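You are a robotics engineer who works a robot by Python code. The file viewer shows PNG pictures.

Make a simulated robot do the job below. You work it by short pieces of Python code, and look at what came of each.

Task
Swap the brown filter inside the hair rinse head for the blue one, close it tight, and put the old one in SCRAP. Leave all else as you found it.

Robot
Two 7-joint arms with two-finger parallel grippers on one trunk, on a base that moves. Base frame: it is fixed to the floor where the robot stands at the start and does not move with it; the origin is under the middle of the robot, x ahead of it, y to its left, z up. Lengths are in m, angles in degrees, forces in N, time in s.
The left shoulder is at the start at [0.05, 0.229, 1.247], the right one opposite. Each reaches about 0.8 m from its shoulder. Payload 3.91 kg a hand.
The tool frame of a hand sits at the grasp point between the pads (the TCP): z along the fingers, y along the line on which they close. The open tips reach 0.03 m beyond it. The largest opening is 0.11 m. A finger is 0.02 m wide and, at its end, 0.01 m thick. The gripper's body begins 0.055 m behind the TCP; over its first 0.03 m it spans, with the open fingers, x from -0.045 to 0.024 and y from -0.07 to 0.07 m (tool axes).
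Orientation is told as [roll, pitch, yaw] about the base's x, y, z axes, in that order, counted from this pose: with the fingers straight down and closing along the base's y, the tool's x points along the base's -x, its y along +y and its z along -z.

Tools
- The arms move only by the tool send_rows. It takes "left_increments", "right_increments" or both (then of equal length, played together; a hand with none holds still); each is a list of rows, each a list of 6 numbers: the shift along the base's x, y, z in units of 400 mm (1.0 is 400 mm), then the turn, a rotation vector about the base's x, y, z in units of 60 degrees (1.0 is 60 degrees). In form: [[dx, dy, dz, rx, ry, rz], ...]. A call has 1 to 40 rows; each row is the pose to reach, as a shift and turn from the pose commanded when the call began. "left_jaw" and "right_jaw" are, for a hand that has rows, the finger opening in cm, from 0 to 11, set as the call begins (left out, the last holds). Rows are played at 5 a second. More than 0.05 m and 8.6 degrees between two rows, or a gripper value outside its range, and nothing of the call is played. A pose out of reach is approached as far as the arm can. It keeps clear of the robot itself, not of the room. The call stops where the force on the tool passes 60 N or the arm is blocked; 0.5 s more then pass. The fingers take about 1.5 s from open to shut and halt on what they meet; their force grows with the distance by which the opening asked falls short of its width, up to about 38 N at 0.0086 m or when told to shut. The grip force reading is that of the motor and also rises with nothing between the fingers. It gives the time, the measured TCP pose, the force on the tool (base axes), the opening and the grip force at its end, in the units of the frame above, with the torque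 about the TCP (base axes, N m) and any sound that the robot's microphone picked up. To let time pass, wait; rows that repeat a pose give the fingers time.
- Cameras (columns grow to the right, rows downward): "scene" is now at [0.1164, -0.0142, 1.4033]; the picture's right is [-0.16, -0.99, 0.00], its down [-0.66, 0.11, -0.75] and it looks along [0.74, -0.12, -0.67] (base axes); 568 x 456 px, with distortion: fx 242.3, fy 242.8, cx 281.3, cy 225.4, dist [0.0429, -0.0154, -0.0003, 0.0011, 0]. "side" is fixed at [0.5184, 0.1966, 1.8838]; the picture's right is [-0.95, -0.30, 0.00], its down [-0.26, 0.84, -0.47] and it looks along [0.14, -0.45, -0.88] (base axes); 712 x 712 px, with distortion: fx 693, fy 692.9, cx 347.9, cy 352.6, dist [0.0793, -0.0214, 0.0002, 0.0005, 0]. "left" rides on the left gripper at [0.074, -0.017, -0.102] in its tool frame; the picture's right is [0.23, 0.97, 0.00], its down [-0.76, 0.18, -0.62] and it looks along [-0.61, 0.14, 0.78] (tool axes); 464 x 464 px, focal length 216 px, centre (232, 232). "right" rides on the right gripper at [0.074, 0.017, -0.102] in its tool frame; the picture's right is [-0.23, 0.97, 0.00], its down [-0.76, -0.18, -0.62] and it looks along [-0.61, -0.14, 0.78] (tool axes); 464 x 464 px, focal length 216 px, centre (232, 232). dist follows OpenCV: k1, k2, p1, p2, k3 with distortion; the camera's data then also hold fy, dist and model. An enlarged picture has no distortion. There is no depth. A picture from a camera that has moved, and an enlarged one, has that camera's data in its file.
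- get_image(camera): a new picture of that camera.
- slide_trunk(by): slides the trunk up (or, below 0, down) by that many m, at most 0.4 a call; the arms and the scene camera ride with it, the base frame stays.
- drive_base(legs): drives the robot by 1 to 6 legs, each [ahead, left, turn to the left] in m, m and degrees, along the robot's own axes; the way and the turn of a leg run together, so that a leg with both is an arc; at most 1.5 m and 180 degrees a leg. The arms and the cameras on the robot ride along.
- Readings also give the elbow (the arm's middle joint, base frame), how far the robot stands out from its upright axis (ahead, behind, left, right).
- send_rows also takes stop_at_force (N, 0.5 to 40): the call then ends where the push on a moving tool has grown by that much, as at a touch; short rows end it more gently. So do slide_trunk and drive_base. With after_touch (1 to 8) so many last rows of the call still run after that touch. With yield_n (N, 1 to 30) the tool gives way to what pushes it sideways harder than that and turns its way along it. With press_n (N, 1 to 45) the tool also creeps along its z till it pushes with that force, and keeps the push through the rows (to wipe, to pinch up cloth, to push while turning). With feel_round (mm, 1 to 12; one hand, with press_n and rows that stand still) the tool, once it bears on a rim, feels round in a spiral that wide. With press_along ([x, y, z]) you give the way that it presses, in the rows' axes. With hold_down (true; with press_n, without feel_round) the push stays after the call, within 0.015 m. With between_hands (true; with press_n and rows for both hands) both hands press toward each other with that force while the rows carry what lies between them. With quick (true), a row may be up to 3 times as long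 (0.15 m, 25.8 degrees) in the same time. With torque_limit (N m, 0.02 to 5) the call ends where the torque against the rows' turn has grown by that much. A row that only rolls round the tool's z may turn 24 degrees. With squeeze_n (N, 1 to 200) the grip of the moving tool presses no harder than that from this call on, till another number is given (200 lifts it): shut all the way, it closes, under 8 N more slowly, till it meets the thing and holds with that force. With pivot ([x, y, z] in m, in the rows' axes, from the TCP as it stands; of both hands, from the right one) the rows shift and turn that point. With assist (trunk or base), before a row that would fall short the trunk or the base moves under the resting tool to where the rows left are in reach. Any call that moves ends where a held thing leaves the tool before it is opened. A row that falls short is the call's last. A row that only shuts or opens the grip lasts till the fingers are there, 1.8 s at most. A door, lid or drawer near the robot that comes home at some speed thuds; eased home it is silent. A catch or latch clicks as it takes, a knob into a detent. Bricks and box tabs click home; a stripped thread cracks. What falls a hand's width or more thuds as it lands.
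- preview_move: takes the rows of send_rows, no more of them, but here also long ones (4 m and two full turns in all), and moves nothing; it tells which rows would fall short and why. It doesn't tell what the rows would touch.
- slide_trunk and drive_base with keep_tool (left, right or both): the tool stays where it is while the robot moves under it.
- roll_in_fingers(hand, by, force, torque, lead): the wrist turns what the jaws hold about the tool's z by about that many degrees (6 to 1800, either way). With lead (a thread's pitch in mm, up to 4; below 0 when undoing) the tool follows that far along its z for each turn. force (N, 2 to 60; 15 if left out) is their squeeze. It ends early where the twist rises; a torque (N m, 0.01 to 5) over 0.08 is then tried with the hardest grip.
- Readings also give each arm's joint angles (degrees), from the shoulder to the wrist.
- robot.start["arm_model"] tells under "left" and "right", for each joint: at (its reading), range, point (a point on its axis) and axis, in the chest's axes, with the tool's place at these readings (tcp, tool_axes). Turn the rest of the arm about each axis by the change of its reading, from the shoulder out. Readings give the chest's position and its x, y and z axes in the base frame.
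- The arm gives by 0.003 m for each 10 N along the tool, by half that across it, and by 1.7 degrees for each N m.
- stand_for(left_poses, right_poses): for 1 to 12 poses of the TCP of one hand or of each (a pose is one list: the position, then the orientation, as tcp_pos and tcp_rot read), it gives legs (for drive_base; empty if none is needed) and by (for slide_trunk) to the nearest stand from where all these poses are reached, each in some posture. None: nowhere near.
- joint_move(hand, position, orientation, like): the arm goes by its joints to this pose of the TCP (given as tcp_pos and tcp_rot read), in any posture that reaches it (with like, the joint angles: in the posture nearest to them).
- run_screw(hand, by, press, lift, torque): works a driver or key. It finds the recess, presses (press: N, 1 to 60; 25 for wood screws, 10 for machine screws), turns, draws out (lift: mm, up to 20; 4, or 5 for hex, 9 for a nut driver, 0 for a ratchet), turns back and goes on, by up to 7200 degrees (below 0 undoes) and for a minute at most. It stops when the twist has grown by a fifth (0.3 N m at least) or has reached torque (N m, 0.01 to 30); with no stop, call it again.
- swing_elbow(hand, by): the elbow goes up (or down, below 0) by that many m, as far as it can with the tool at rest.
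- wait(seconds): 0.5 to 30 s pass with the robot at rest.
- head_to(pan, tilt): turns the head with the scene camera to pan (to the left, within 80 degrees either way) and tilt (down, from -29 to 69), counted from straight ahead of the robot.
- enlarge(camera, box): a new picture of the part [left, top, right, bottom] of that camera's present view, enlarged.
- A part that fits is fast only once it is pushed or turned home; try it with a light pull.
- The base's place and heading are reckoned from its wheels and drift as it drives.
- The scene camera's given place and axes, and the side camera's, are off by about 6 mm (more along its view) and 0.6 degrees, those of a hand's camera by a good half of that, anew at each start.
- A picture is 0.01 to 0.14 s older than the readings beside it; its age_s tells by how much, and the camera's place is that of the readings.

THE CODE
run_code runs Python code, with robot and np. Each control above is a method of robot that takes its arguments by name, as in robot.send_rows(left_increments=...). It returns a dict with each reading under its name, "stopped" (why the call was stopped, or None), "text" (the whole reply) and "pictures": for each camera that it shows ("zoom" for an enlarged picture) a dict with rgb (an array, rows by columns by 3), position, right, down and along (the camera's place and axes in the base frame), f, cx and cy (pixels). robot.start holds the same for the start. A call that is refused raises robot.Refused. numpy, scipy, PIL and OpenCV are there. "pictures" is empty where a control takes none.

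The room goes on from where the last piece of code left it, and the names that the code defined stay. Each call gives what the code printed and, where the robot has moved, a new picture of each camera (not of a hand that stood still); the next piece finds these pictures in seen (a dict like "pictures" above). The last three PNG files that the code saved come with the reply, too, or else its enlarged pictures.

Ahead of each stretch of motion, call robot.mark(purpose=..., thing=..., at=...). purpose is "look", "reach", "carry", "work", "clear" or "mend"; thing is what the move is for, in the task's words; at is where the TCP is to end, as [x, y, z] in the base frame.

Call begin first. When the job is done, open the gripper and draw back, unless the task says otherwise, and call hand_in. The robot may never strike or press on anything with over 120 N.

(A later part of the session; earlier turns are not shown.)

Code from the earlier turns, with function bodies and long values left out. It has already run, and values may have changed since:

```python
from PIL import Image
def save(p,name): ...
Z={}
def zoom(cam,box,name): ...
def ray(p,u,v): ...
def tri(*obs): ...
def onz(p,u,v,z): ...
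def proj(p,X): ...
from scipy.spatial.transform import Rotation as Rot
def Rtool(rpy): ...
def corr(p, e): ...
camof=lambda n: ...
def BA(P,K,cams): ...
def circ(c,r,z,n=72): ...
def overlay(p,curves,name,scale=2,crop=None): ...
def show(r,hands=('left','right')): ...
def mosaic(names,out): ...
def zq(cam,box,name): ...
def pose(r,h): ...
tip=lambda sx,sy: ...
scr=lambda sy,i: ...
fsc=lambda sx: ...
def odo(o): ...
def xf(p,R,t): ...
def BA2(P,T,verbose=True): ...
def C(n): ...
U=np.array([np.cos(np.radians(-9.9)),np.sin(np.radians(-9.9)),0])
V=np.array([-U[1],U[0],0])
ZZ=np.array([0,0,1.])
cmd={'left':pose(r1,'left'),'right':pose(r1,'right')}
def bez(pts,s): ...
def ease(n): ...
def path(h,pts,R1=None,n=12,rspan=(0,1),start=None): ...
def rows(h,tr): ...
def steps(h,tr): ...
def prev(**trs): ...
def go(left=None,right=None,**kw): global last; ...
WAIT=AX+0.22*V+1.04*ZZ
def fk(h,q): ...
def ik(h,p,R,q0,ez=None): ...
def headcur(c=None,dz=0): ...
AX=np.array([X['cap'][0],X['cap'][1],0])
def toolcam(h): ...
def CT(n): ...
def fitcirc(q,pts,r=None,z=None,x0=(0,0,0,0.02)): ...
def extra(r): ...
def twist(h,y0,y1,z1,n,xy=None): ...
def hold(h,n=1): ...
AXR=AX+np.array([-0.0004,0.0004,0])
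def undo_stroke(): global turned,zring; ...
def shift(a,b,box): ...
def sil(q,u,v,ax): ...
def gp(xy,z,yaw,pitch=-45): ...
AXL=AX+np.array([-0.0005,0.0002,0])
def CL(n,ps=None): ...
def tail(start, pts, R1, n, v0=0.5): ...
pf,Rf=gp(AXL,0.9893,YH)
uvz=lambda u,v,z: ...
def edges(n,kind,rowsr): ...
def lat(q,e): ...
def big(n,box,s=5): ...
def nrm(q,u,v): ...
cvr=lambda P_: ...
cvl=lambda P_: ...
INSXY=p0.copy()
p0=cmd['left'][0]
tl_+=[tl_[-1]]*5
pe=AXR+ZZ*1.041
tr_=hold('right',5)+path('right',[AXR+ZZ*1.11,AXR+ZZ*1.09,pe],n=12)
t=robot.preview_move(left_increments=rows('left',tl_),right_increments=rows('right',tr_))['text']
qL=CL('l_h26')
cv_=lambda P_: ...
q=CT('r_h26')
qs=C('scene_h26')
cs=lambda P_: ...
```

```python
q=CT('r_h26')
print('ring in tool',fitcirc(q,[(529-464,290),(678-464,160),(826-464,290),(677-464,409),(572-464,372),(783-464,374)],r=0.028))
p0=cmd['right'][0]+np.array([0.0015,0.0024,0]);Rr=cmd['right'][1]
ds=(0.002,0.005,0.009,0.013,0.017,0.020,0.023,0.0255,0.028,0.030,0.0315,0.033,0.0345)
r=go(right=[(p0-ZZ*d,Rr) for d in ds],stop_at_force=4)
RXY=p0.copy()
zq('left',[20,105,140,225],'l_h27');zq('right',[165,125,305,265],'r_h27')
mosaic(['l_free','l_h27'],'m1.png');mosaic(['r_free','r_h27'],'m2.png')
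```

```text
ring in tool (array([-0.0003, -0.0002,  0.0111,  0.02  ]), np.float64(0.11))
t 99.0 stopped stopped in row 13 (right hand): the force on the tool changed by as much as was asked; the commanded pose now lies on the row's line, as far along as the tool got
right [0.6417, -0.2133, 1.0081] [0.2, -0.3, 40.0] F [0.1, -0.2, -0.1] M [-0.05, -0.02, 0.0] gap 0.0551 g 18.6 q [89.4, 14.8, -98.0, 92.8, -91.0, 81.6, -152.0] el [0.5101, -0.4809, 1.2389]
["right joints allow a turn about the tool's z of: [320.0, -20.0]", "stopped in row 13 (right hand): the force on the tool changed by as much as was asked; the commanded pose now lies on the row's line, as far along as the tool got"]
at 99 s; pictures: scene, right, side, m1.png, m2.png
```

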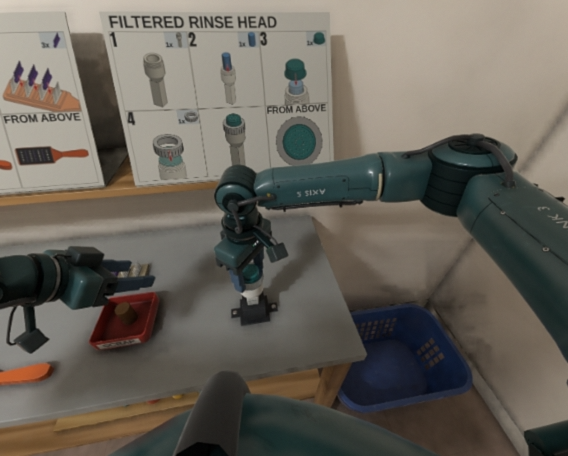

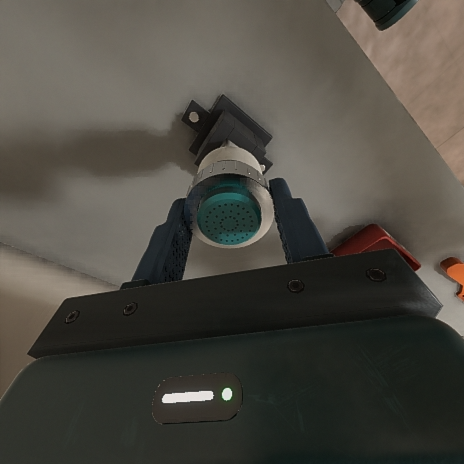

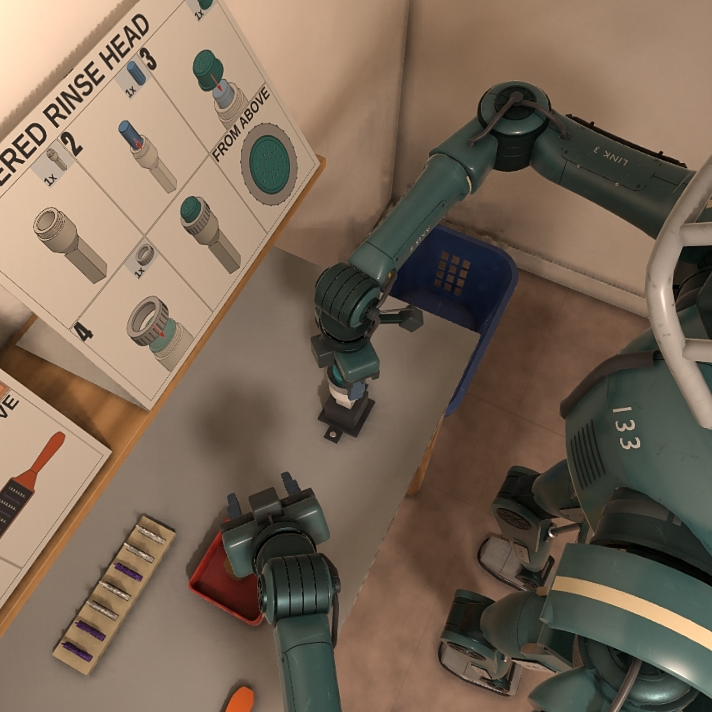

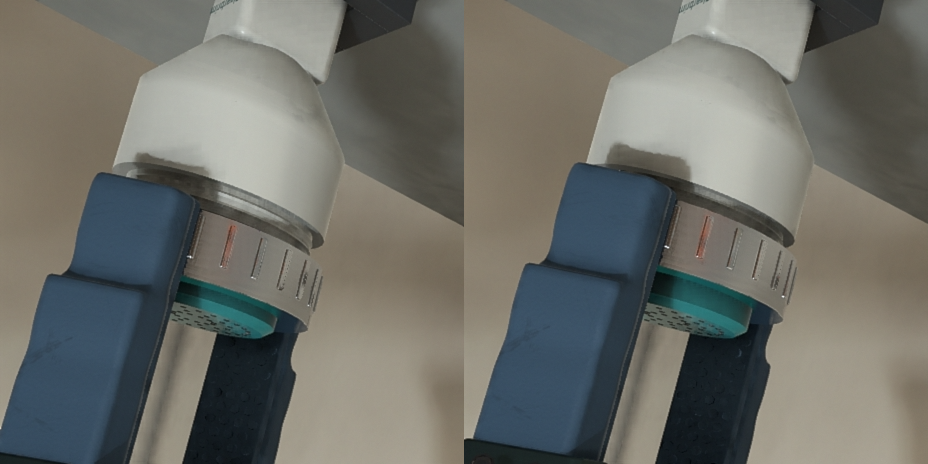

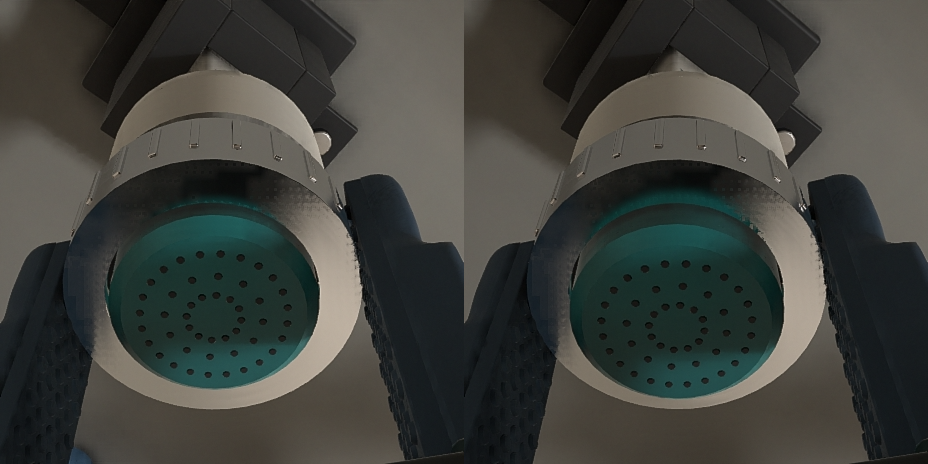

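```python
cmd['right']=(np.array([RXY[0],RXY[1],1.0085]),Rr)
CXY=RXY-np.array([0.0004,0.0006,0])
robot.mark(purpose='work',thing='ring of the hair rinse head (screw tight)',at=[float(CXY[0]),float(CXY[1]),1.003])
tw=[(p-ZZ*0.001,R) for p,R in twist('right',40,-140,1.007,12,xy=CXY)]
r=go(right=tw,torque_limit=0.5)
zq('left',[20,105,140,225],'l_b');zq('right',[165,125,305,265],'r_b')
mosaic(['l_h27','l_b','r_b'],'m1.png')
```

```text
t 101.7 stopped None
right [0.642, -0.2127, 1.0062] [0.2, -0.4, -140.0] F [0.3, -0.9, 0.7] M [0.02, 0.03, 0.01] gap 0.0551 g 18.7 q [87.6, 14.5, -96.0, 92.2, -92.6, 83.9, 27.9] el [0.5125, -0.4818, 1.2319]
["right joints allow a turn about the tool's z of: [140.0, -200.0]"]
at 102 s; pictures: scene, right, side, m1.png
```

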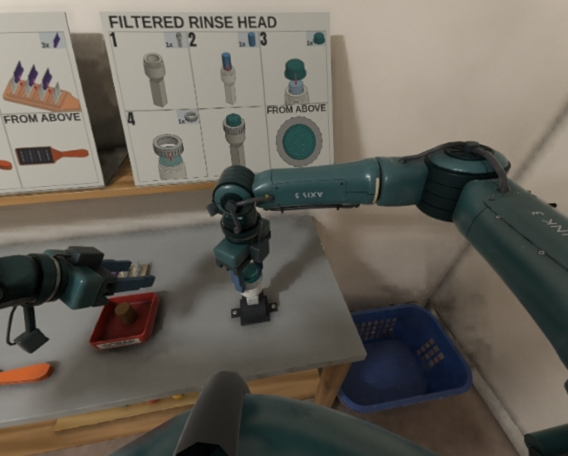

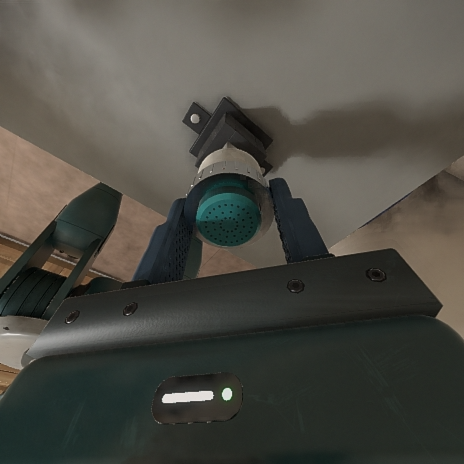

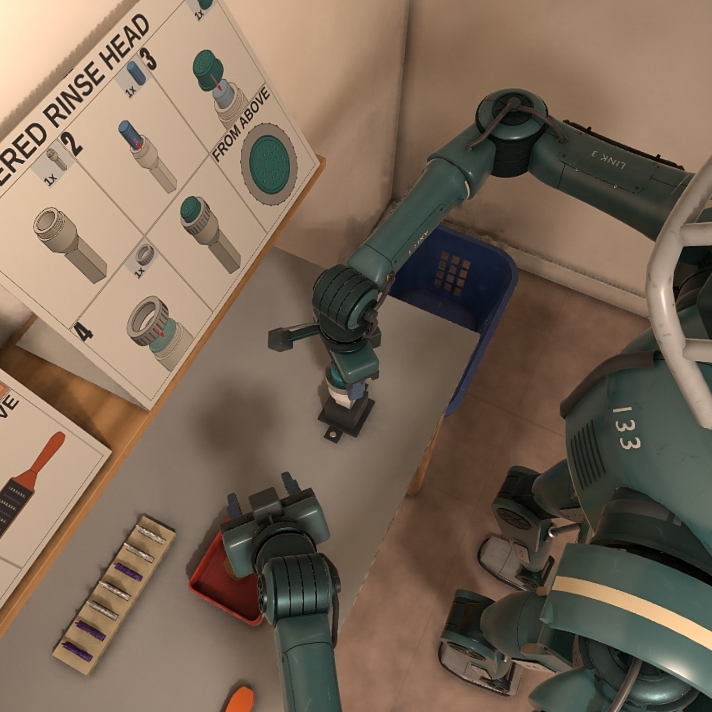

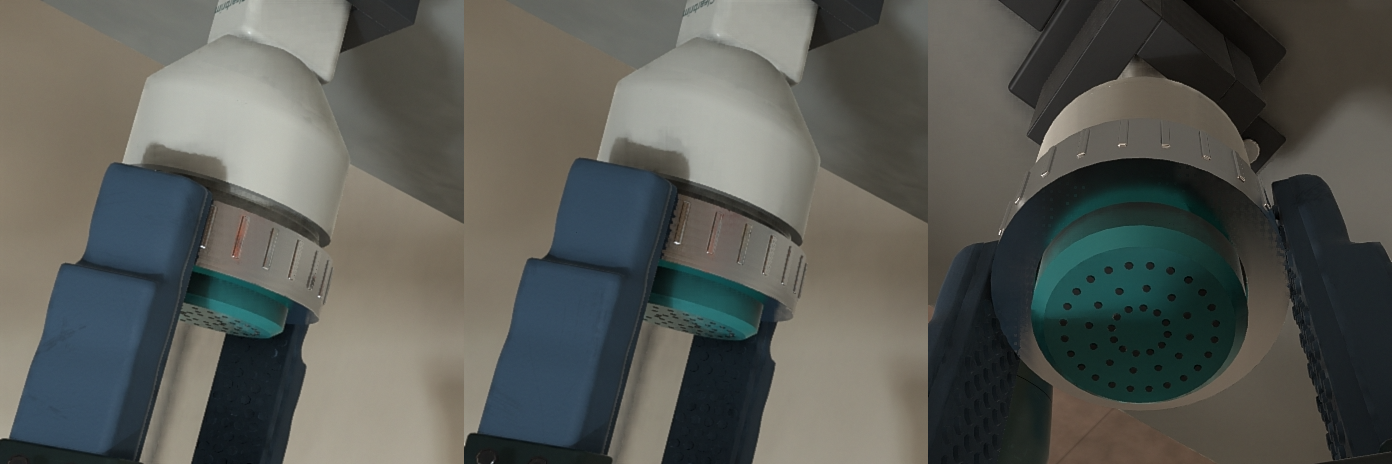

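```python
CXY=CXY-np.array([0.0015,0.0012,0]);zt=1.007;tt=180
def do_stroke(sq=20,lim=0.4,n=10):
    global zt,tt
    go(right=hold('right'),right_jaw=6.6)
    go(right=twist('right',-140,40,zt,9,xy=CXY))
    zq('left',[20,105,140,225],'l_a')
    go(right=hold('right'),right_jaw=0,squeeze_n=sq)
    r=go(right=twist('right',40,-140,zt-0.002,n),torque_limit=lim)
    zt-=0.0015;tt+=180
    zq('left',[20,105,140,225],'l_b');zq('right',[165,125,305,265],'r_b')
    mosaic(['l_a','l_b','r_b'],'m1.png')
    return r
r=do_stroke()
```

```text
t 102.4 stopped None
right [0.642, -0.2129, 1.0059] [0.2, -0.3, -140.0] F [-0.4, -0.5, 0.3] M [0.03, 0.0, 0.01] gap 0.066 g 0.0 q [87.6, 14.6, -96.0, 92.3, -92.7, 83.8, 27.9] el [0.5125, -0.4818, 1.2319]
["right joints allow a turn about the tool's z of: [140.0, -200.0]"]
t 104.6 stopped None
right [0.6384, -0.2142, 1.0059] [0.2, -0.2, 40.1] F [-0.1, -0.2, -0.1] M [-0.03, -0.03, 0.01] gap 0.066 g 0.0 q [88.6, 15.1, -97.6, 93.2, -91.8, 81.9, -151.9] el [0.5112, -0.4843, 1.2397]
["right joints allow a turn about the tool's z of: [320.0, -20.0]"]
t 105.7 stopped None
right [0.6385, -0.2144, 1.006] [0.2, -0.1, 40.1] F [0.6, 0.1, -0.1] M [0.0, 0.0, 0.02] gap 0.055 g 18.7 q [88.6, 15.1, -97.6, 93.2, -91.7, 81.9, -151.9] el [0.5112, -0.4843, 1.2397]
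["right joints allow a turn about the tool's z of: [320.0, -20.0]"]
t 108.3 stopped None
right [0.6404, -0.2156, 1.0049] [0.1, -0.2, -140.2] F [0.3, 0.7, 1.9] M [0.05, 0.03, 0.04] gap 0.0551 g 18.3 q [87.2, 14.9, -95.8, 92.7, -93.0, 83.9, 28.2] el [0.5138, -0.4812, 1.2304]
["right joints allow a turn about the tool's z of: [140.0, -200.0]"]
at 108 s; pictures: scene, side, m1.png
```

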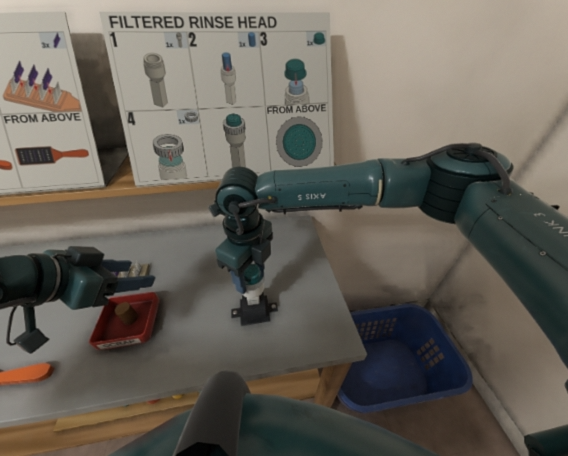

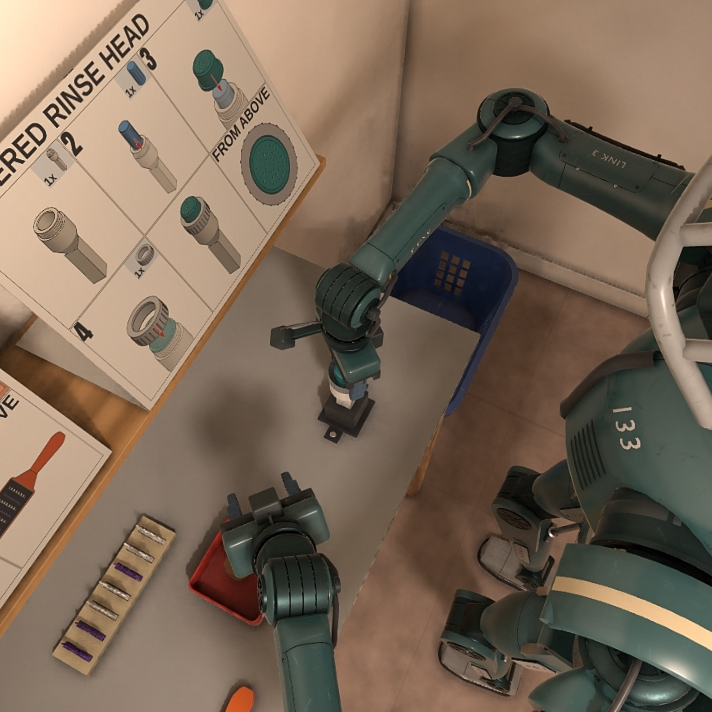

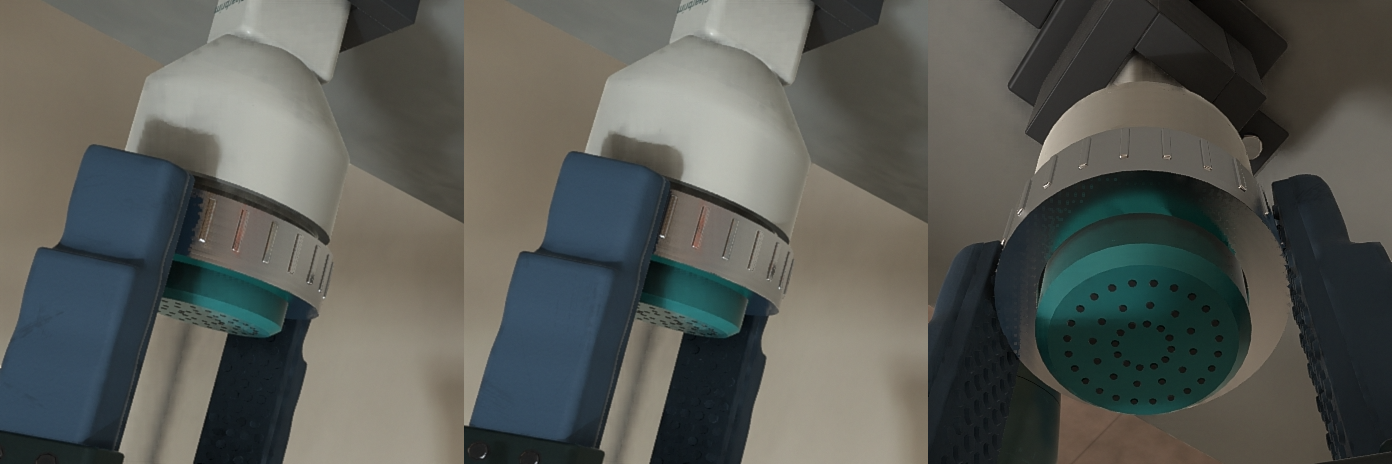

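```python
CXY=CXY+np.array([0.0004,0.0004,0])
r=do_stroke()
mosaic(['l_h5','l_b','r_b'],'m1.png')
```

```text
t 108.8 stopped None
right [0.6404, -0.2155, 1.0054] [0.1, -0.4, -140.3] F [-0.3, -0.1, -0.6] M [-0.01, -0.02, -0.01] gap 0.0659 g 0.2 q [87.2, 15.1, -95.8, 92.9, -93.0, 83.9, 28.3] el [0.5085, -0.4799, 1.2311]
["right joints allow a turn about the tool's z of: [140.0, -200.0]"]
t 111.0 stopped None
right [0.6397, -0.2143, 1.0048] [0.2, -0.6, 40.0] F [0.7, 0.2, 0.3] M [0.02, -0.04, -0.01] gap 0.0659 g 0.0 q [88.3, 15.4, -97.5, 93.3, -92.2, 81.5, -151.8] el [0.5075, -0.4828, 1.2379]
["right joints allow a turn about the tool's z of: [320.0, -20.0]"]
t 111.7 stopped None
right [0.6398, -0.2144, 1.0049] [0.2, -0.6, 40.1] F [0.1, -0.1, -0.5] M [0.03, -0.02, -0.01] gap 0.0551 g 13.3 q [88.3, 15.4, -97.5, 93.3, -92.2, 81.5, -151.9] el [0.5075, -0.4828, 1.2379]
["right joints allow a turn about the tool's z of: [320.0, -20.0]"]
t 114.1 stopped None
right [0.6395, -0.2159, 1.0035] [0.2, -0.2, -139.9] F [1.3, 1.3, 0.6] M [0.14, -0.01, 0.04] gap 0.0551 g 18.5 q [86.9, 15.0, -96.4, 92.8, -93.4, 83.2, 28.2] el [0.51, -0.4808, 1.2306]
["right joints allow a turn about the tool's z of: [140.0, -200.0]"]
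at 114 s; pictures: scene, side, m1.png
```

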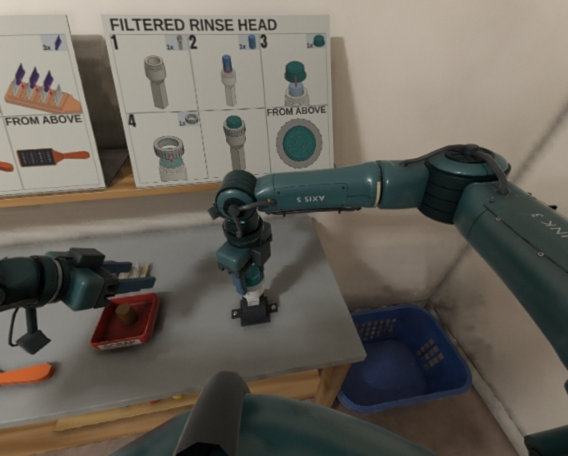

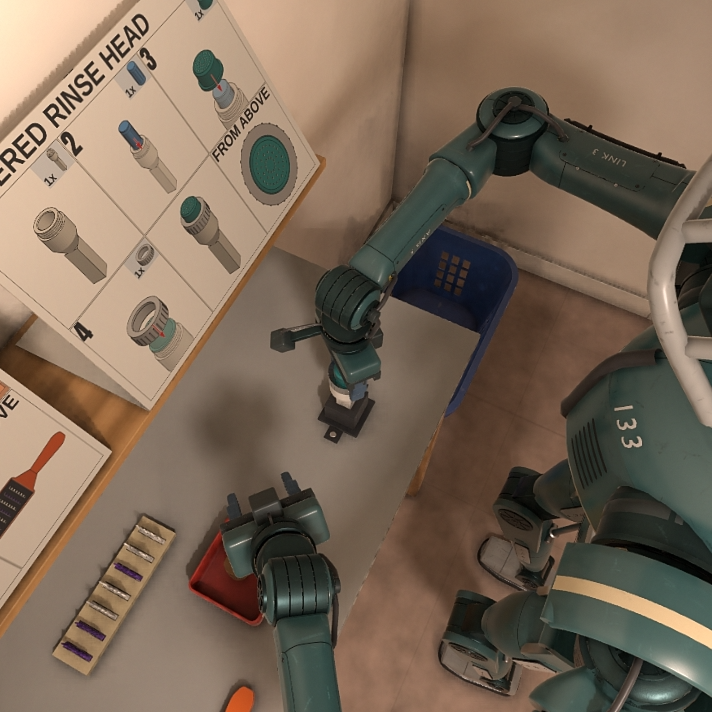

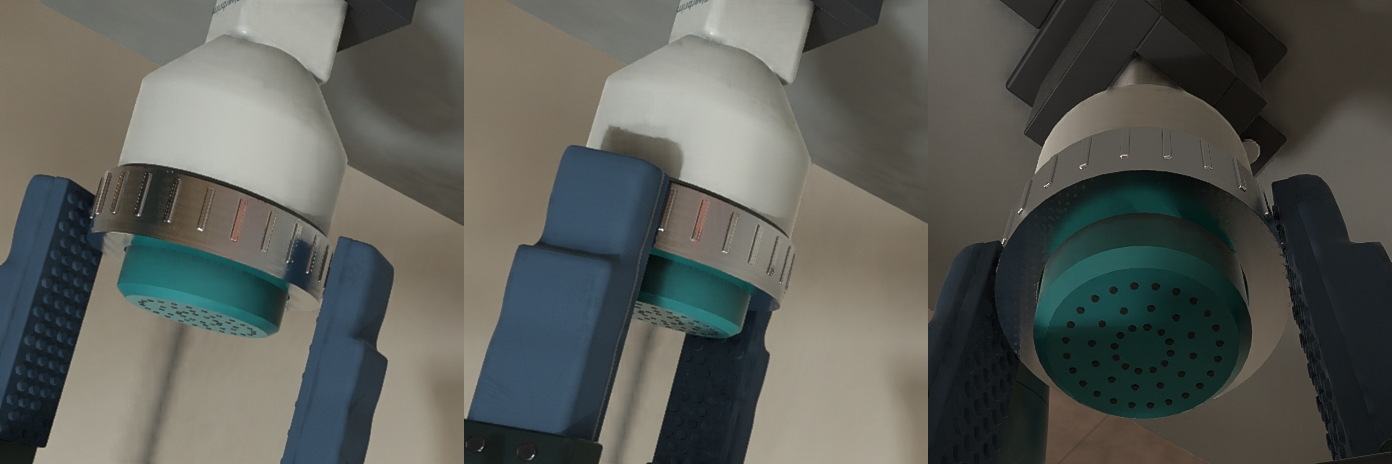

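```python
CXY=CXY+np.array([0.0003,0.0004,0])
go(right=hold('right'),right_jaw=6.6)
go(right=twist('right',-140,52,1.0035,10,xy=CXY))
go(right=hold('right'),right_jaw=0,squeeze_n=36)
angs=np.cumsum([10,20,22,22,20,18,14,11,9,7,6]+[5]*11)
tw=[(np.array([CXY[0],CXY[1],1.0035-0.003*a/360-0.0003]),Rtool([0,0,52-a])) for a in angs]
r=go(right=tw,torque_limit=0.7)
zq('left',[20,105,140,225],'l_b');zq('right',[165,125,305,265],'r_b')
mosaic(['l_h4','l_b','r_b'],'m1.png');print(angs)
```

```text
t 114.6 stopped None
right [0.6393, -0.2156, 1.0033] [0.2, -0.2, -139.9] F [-0.3, 0.5, 0.9] M [0.01, 0.02, -0.01] gap 0.066 g 0.0 q [86.9, 15.1, -96.4, 92.9, -93.5, 83.2, 28.2] el [0.5111, -0.4811, 1.2309]
["right joints allow a turn about the tool's z of: [140.0, -200.0]"]
t 117.2 stopped None
right [0.6405, -0.2152, 1.0038] [0.4, -0.2, 52.2] F [0.0, -0.8, -0.3] M [-0.04, 0.03, -0.02] gap 0.066 g 0.0 q [88.0, 15.0, -97.7, 92.6, -92.1, 81.5, -164.4] el [0.5109, -0.4838, 1.2337]
["right joints allow a turn about the tool's z of: [340.0, 0.0]"]
t 118.2 stopped None
right [0.6411, -0.2143, 1.0047] [0.4, -0.2, 51.8] F [0.0, 0.0, 0.8] M [-0.01, 0.04, 0.03] gap 0.0551 g 38.1 q [88.0, 15.0, -97.7, 92.7, -92.1, 81.6, -163.9] el [0.5109, -0.4838, 1.2337]
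["right joints allow a turn about the tool's z of: [340.0, 0.0]"]
t 122.6 stopped stopped in row 18 (right hand): the torque grew by the amount asked; the commanded pose is now the measured one
right [0.6413, -0.2148, 1.0033] [0.2, -0.4, -138.0] F [-0.3, 0.3, -0.1] M [0.03, -0.02, 0.02] gap 0.0545 g 35.2 q [86.5, 14.6, -96.3, 92.3, -93.8, 83.5, 26.1] el [0.5131, -0.4813, 1.2315]
["right joints allow a turn about the tool's z of: [150.0, -190.0]", 'stopped in row 18 (right hand): the torque grew by the amount asked; the commanded pose is now the measured one']
[ 10  30  52  74  94 112 126 137 146 153 159 164 169 174 179 184 189 194
 199 204 209 214]
at 123 s; pictures: scene, side, m1.png
```

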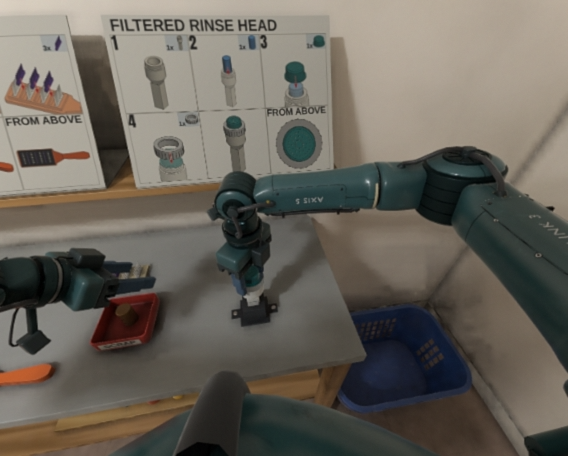

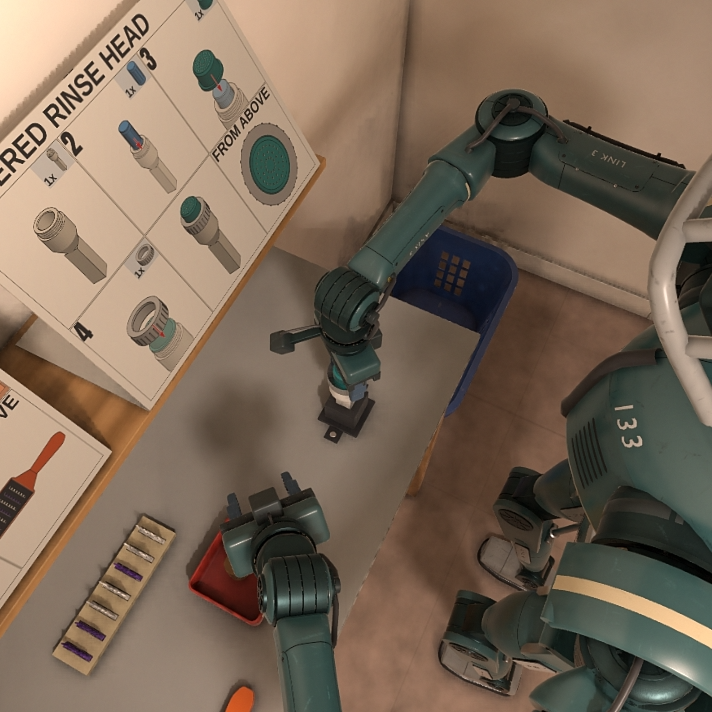

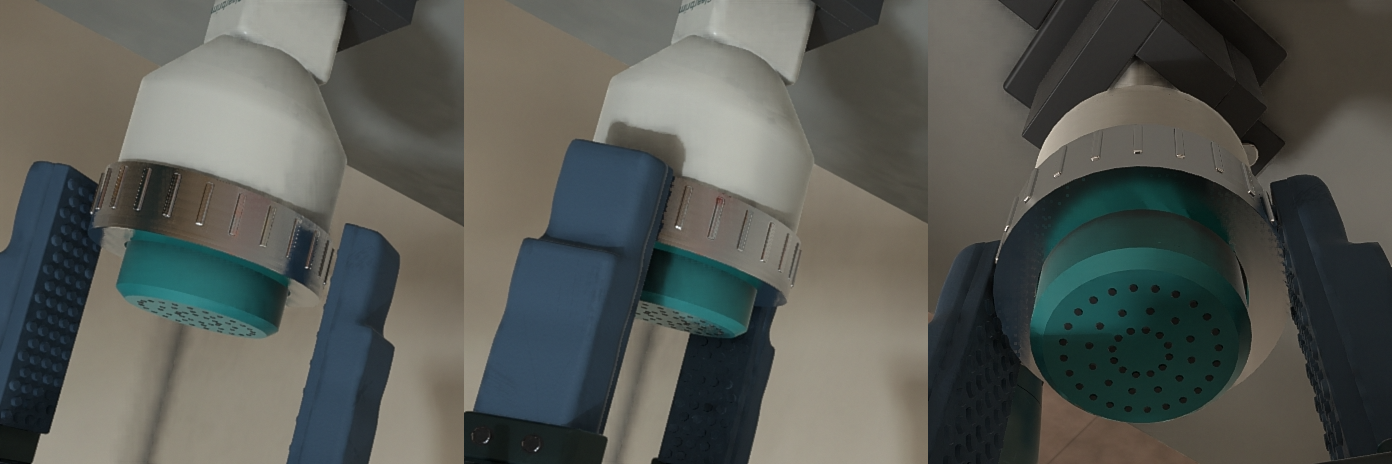

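```python
Z['l_t1']=Z['l_b'];Z['r_t1']=Z['r_b']
p0,R0=cmd['right']
tw=[(p0,Rot.from_rotvec([0,0,-np.radians(a)]).as_matrix()@R0) for a in np.arange(1,11)*2.0]
r=go(right=tw,torque_limit=1.1)
zq('left',[20,105,140,225],'l_b');zq('right',[165,125,305,265],'r_b')
mosaic(['l_t1','l_b'],'m1.png');mosaic(['r_t1','r_b'],'m2.png')
```

```text
t 123.8 stopped stopped in row 4 (right hand): the torque grew by the amount asked; the commanded pose is now the measured one
right [0.6412, -0.2149, 1.0034] [0.3, -0.7, -140.4] F [0.7, -1.1, -0.9] M [0.01, 0.03, -0.01] gap 0.0545 g 35.5 q [86.4, 14.6, -96.2, 92.2, -93.8, 83.7, 28.5] el [0.5131, -0.4813, 1.2315]
["right joints allow a turn about the tool's z of: [140.0, -200.0]", 'stopped in row 4 (right hand): the torque grew by the amount asked; the commanded pose is now the measured one']
at 124 s; pictures: scene, side, m1.png, m2.png
```

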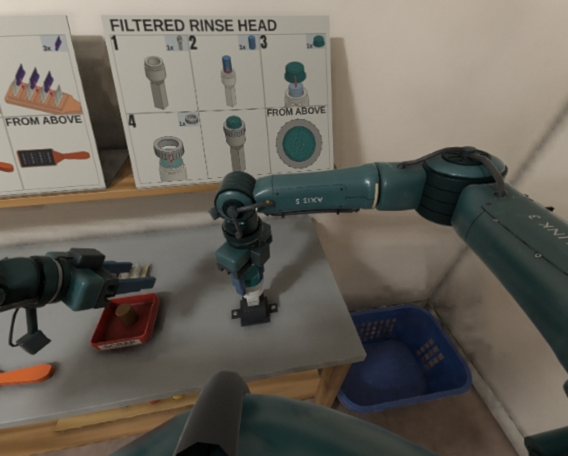

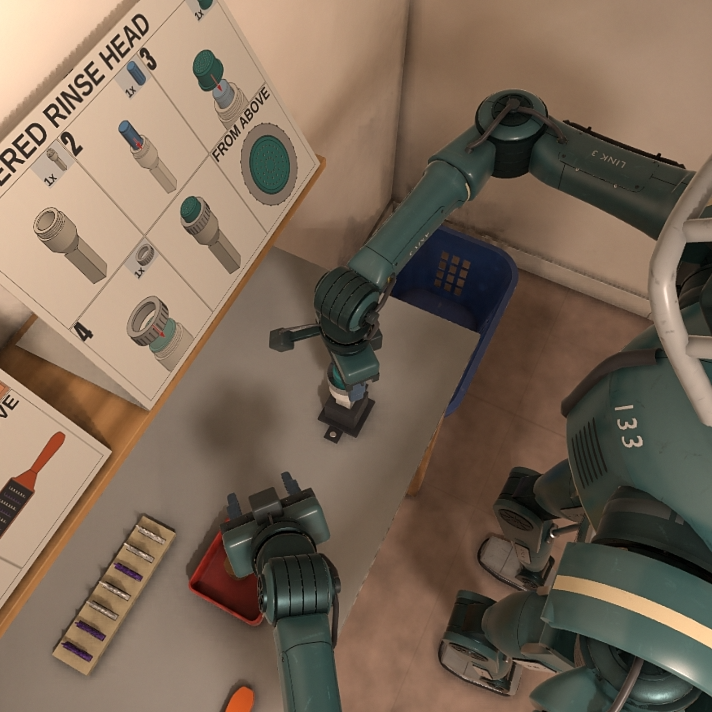

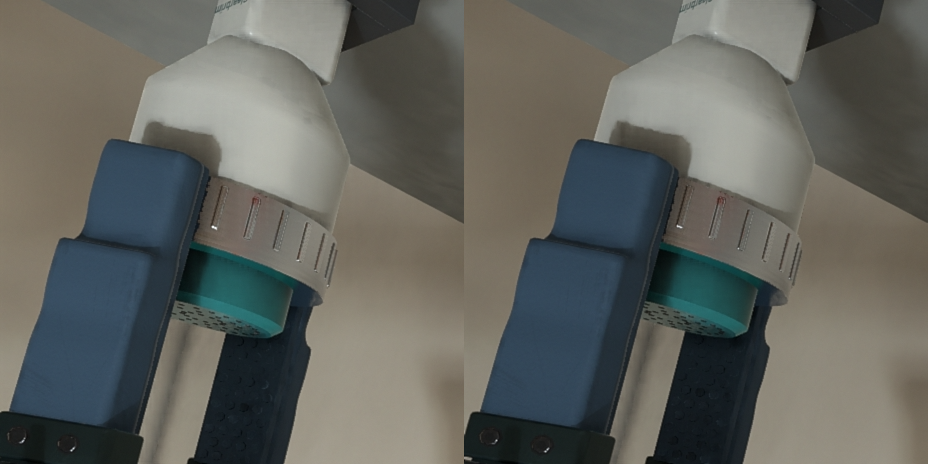

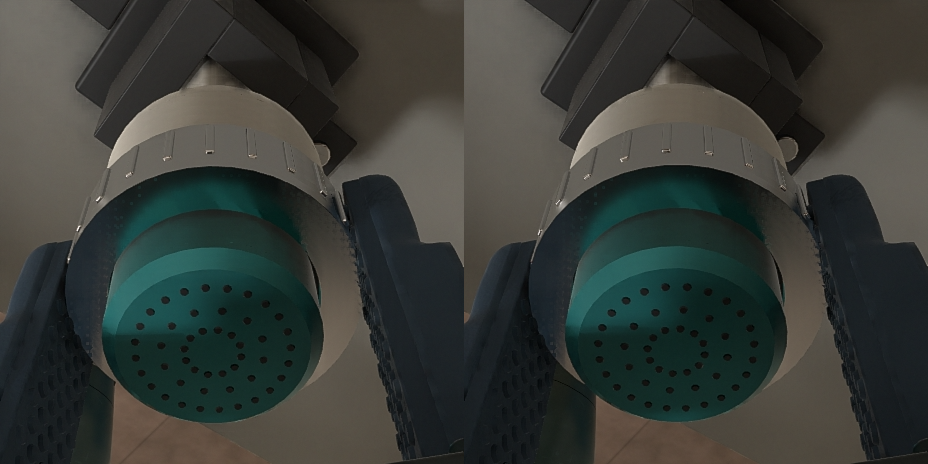

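```python
p0,R0=cmd['right'];pe=AX-0.14*V-0.07*U+1.12*ZZ
tr_=path('right',[p0+ZZ*0.07,p0+ZZ*0.11,pe],Rtool([0,0,-110]),n=10,rspan=(.15,1))
t=robot.preview_move(right_increments=rows('right',tr_))['text'];print(steps('right',tr_),t)
if 'every row' in t:
    robot.mark(purpose='clear',thing='hair rinse head',at=list(map(float,pe)))
    go(right=hold('right'),right_jaw=8.0)
    go(right=tr_)
    zq('side',[290,335,410,455],'side_end');zq('left',[35,105,125,195],'l_end');zq('side',[170,495,320,645],'side_tray_end')
    mosaic(['side_head','side_end'],'m1.png');mosaic(['l_h2','l_end'],'m2.png');mosaic(['side_tray','side_tray_end'],'m3.png')
```

```text
(np.float64(0.0341), np.float64(5.3)) every row is in reach
t 124.5 stopped None
right [0.6412, -0.2148, 1.0034] [0.3, -0.7, -140.4] F [0.6, -0.1, -0.5] M [0.01, 0.0, 0.01] gap 0.0806 g 0.1 q [86.4, 14.6, -96.2, 92.2, -93.8, 83.7, 28.5] el [0.5131, -0.4813, 1.2315]
["right joints allow a turn about the tool's z of: [140.0, -200.0]"]
t 127.0 stopped None
right [0.546, -0.3401, 1.1189] [-0.1, 0.1, -109.9] F [0.5, -0.1, 0.8] M [0.01, -0.02, 0.02] gap 0.0806 g 0.0 q [95.7, 44.4, -84.7, 122.1, -81.4, 95.5, -1.8] el [0.4162, -0.6115, 1.2762]
["right joints allow a turn about the tool's z of: [170.0, -170.0]"]
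at 127 s; pictures: scene, right, side, m1.png, m2.png, m3.png
```

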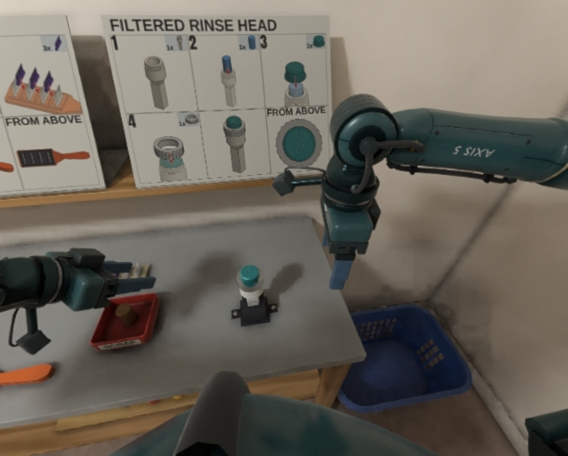

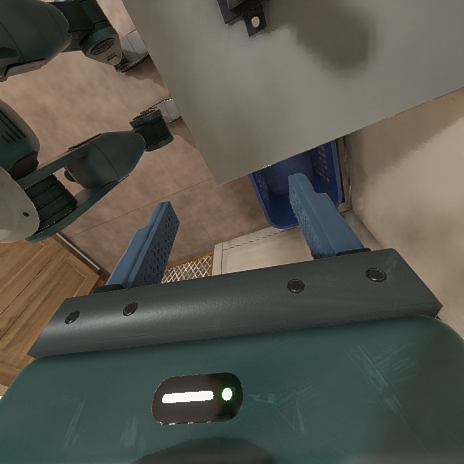

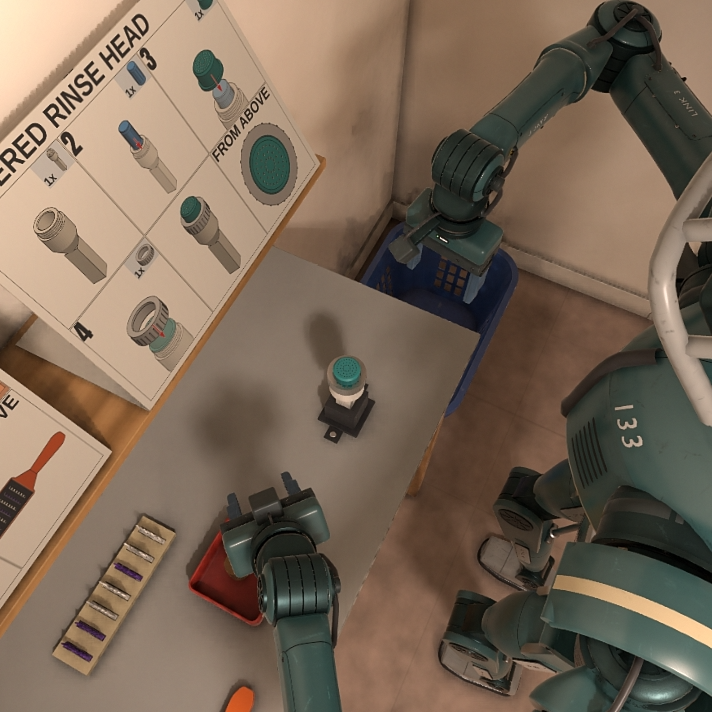

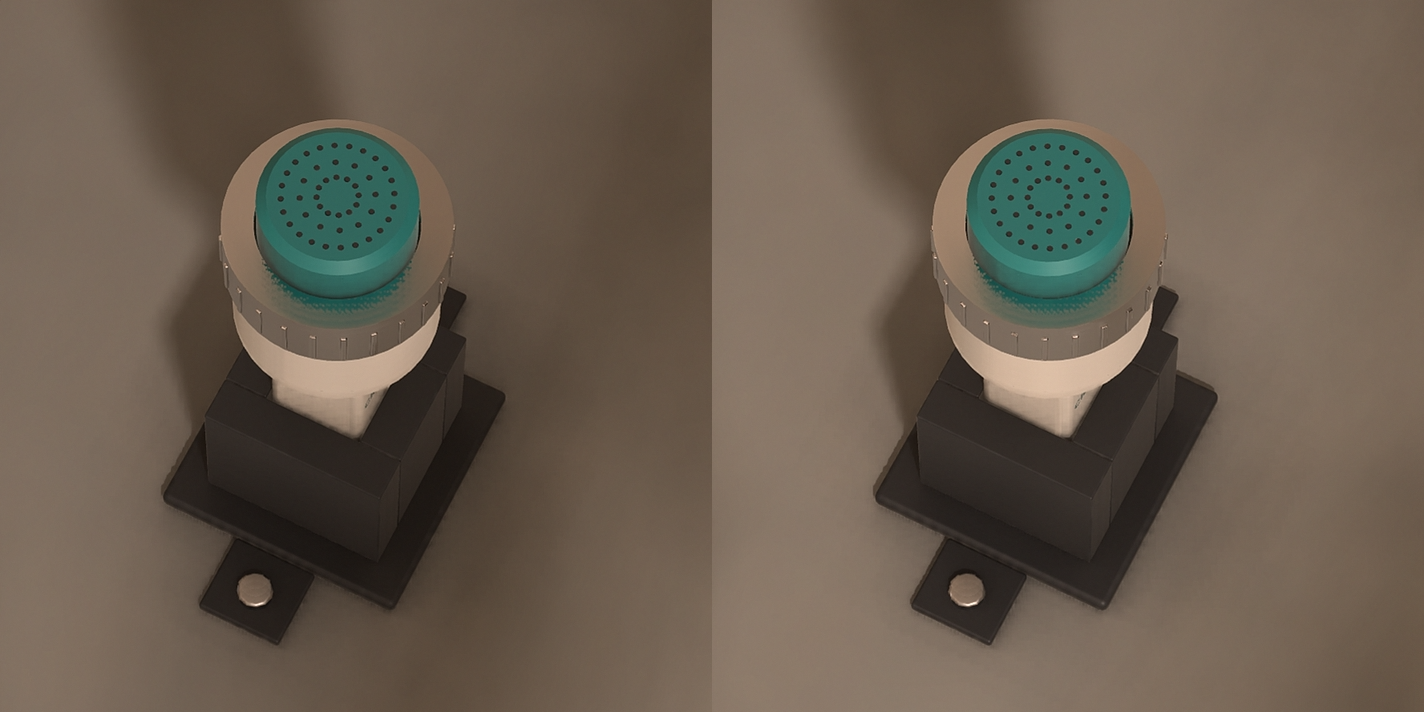

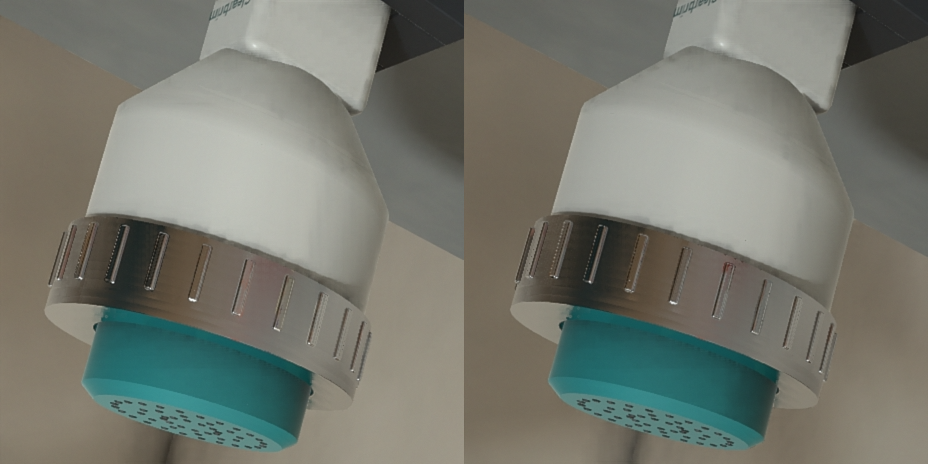

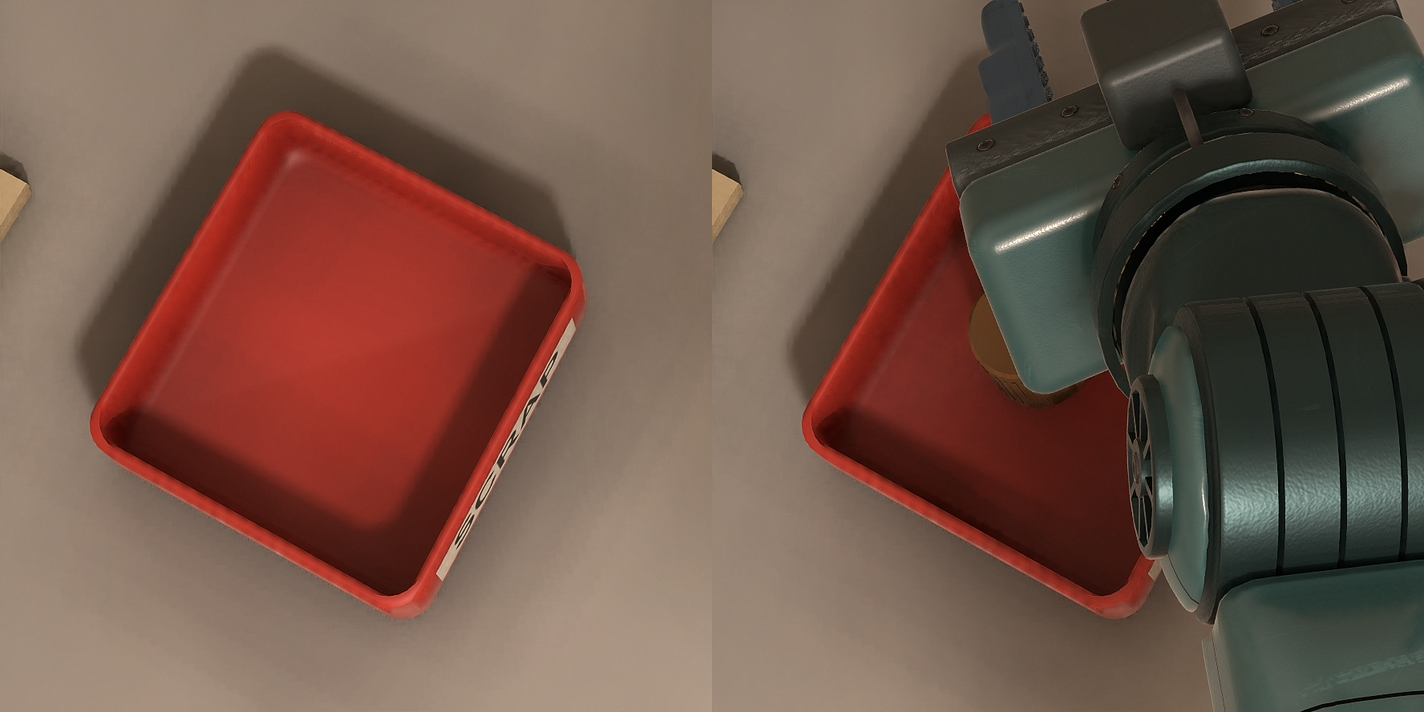

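Request:
hand_in()

```text
Handed in.
```

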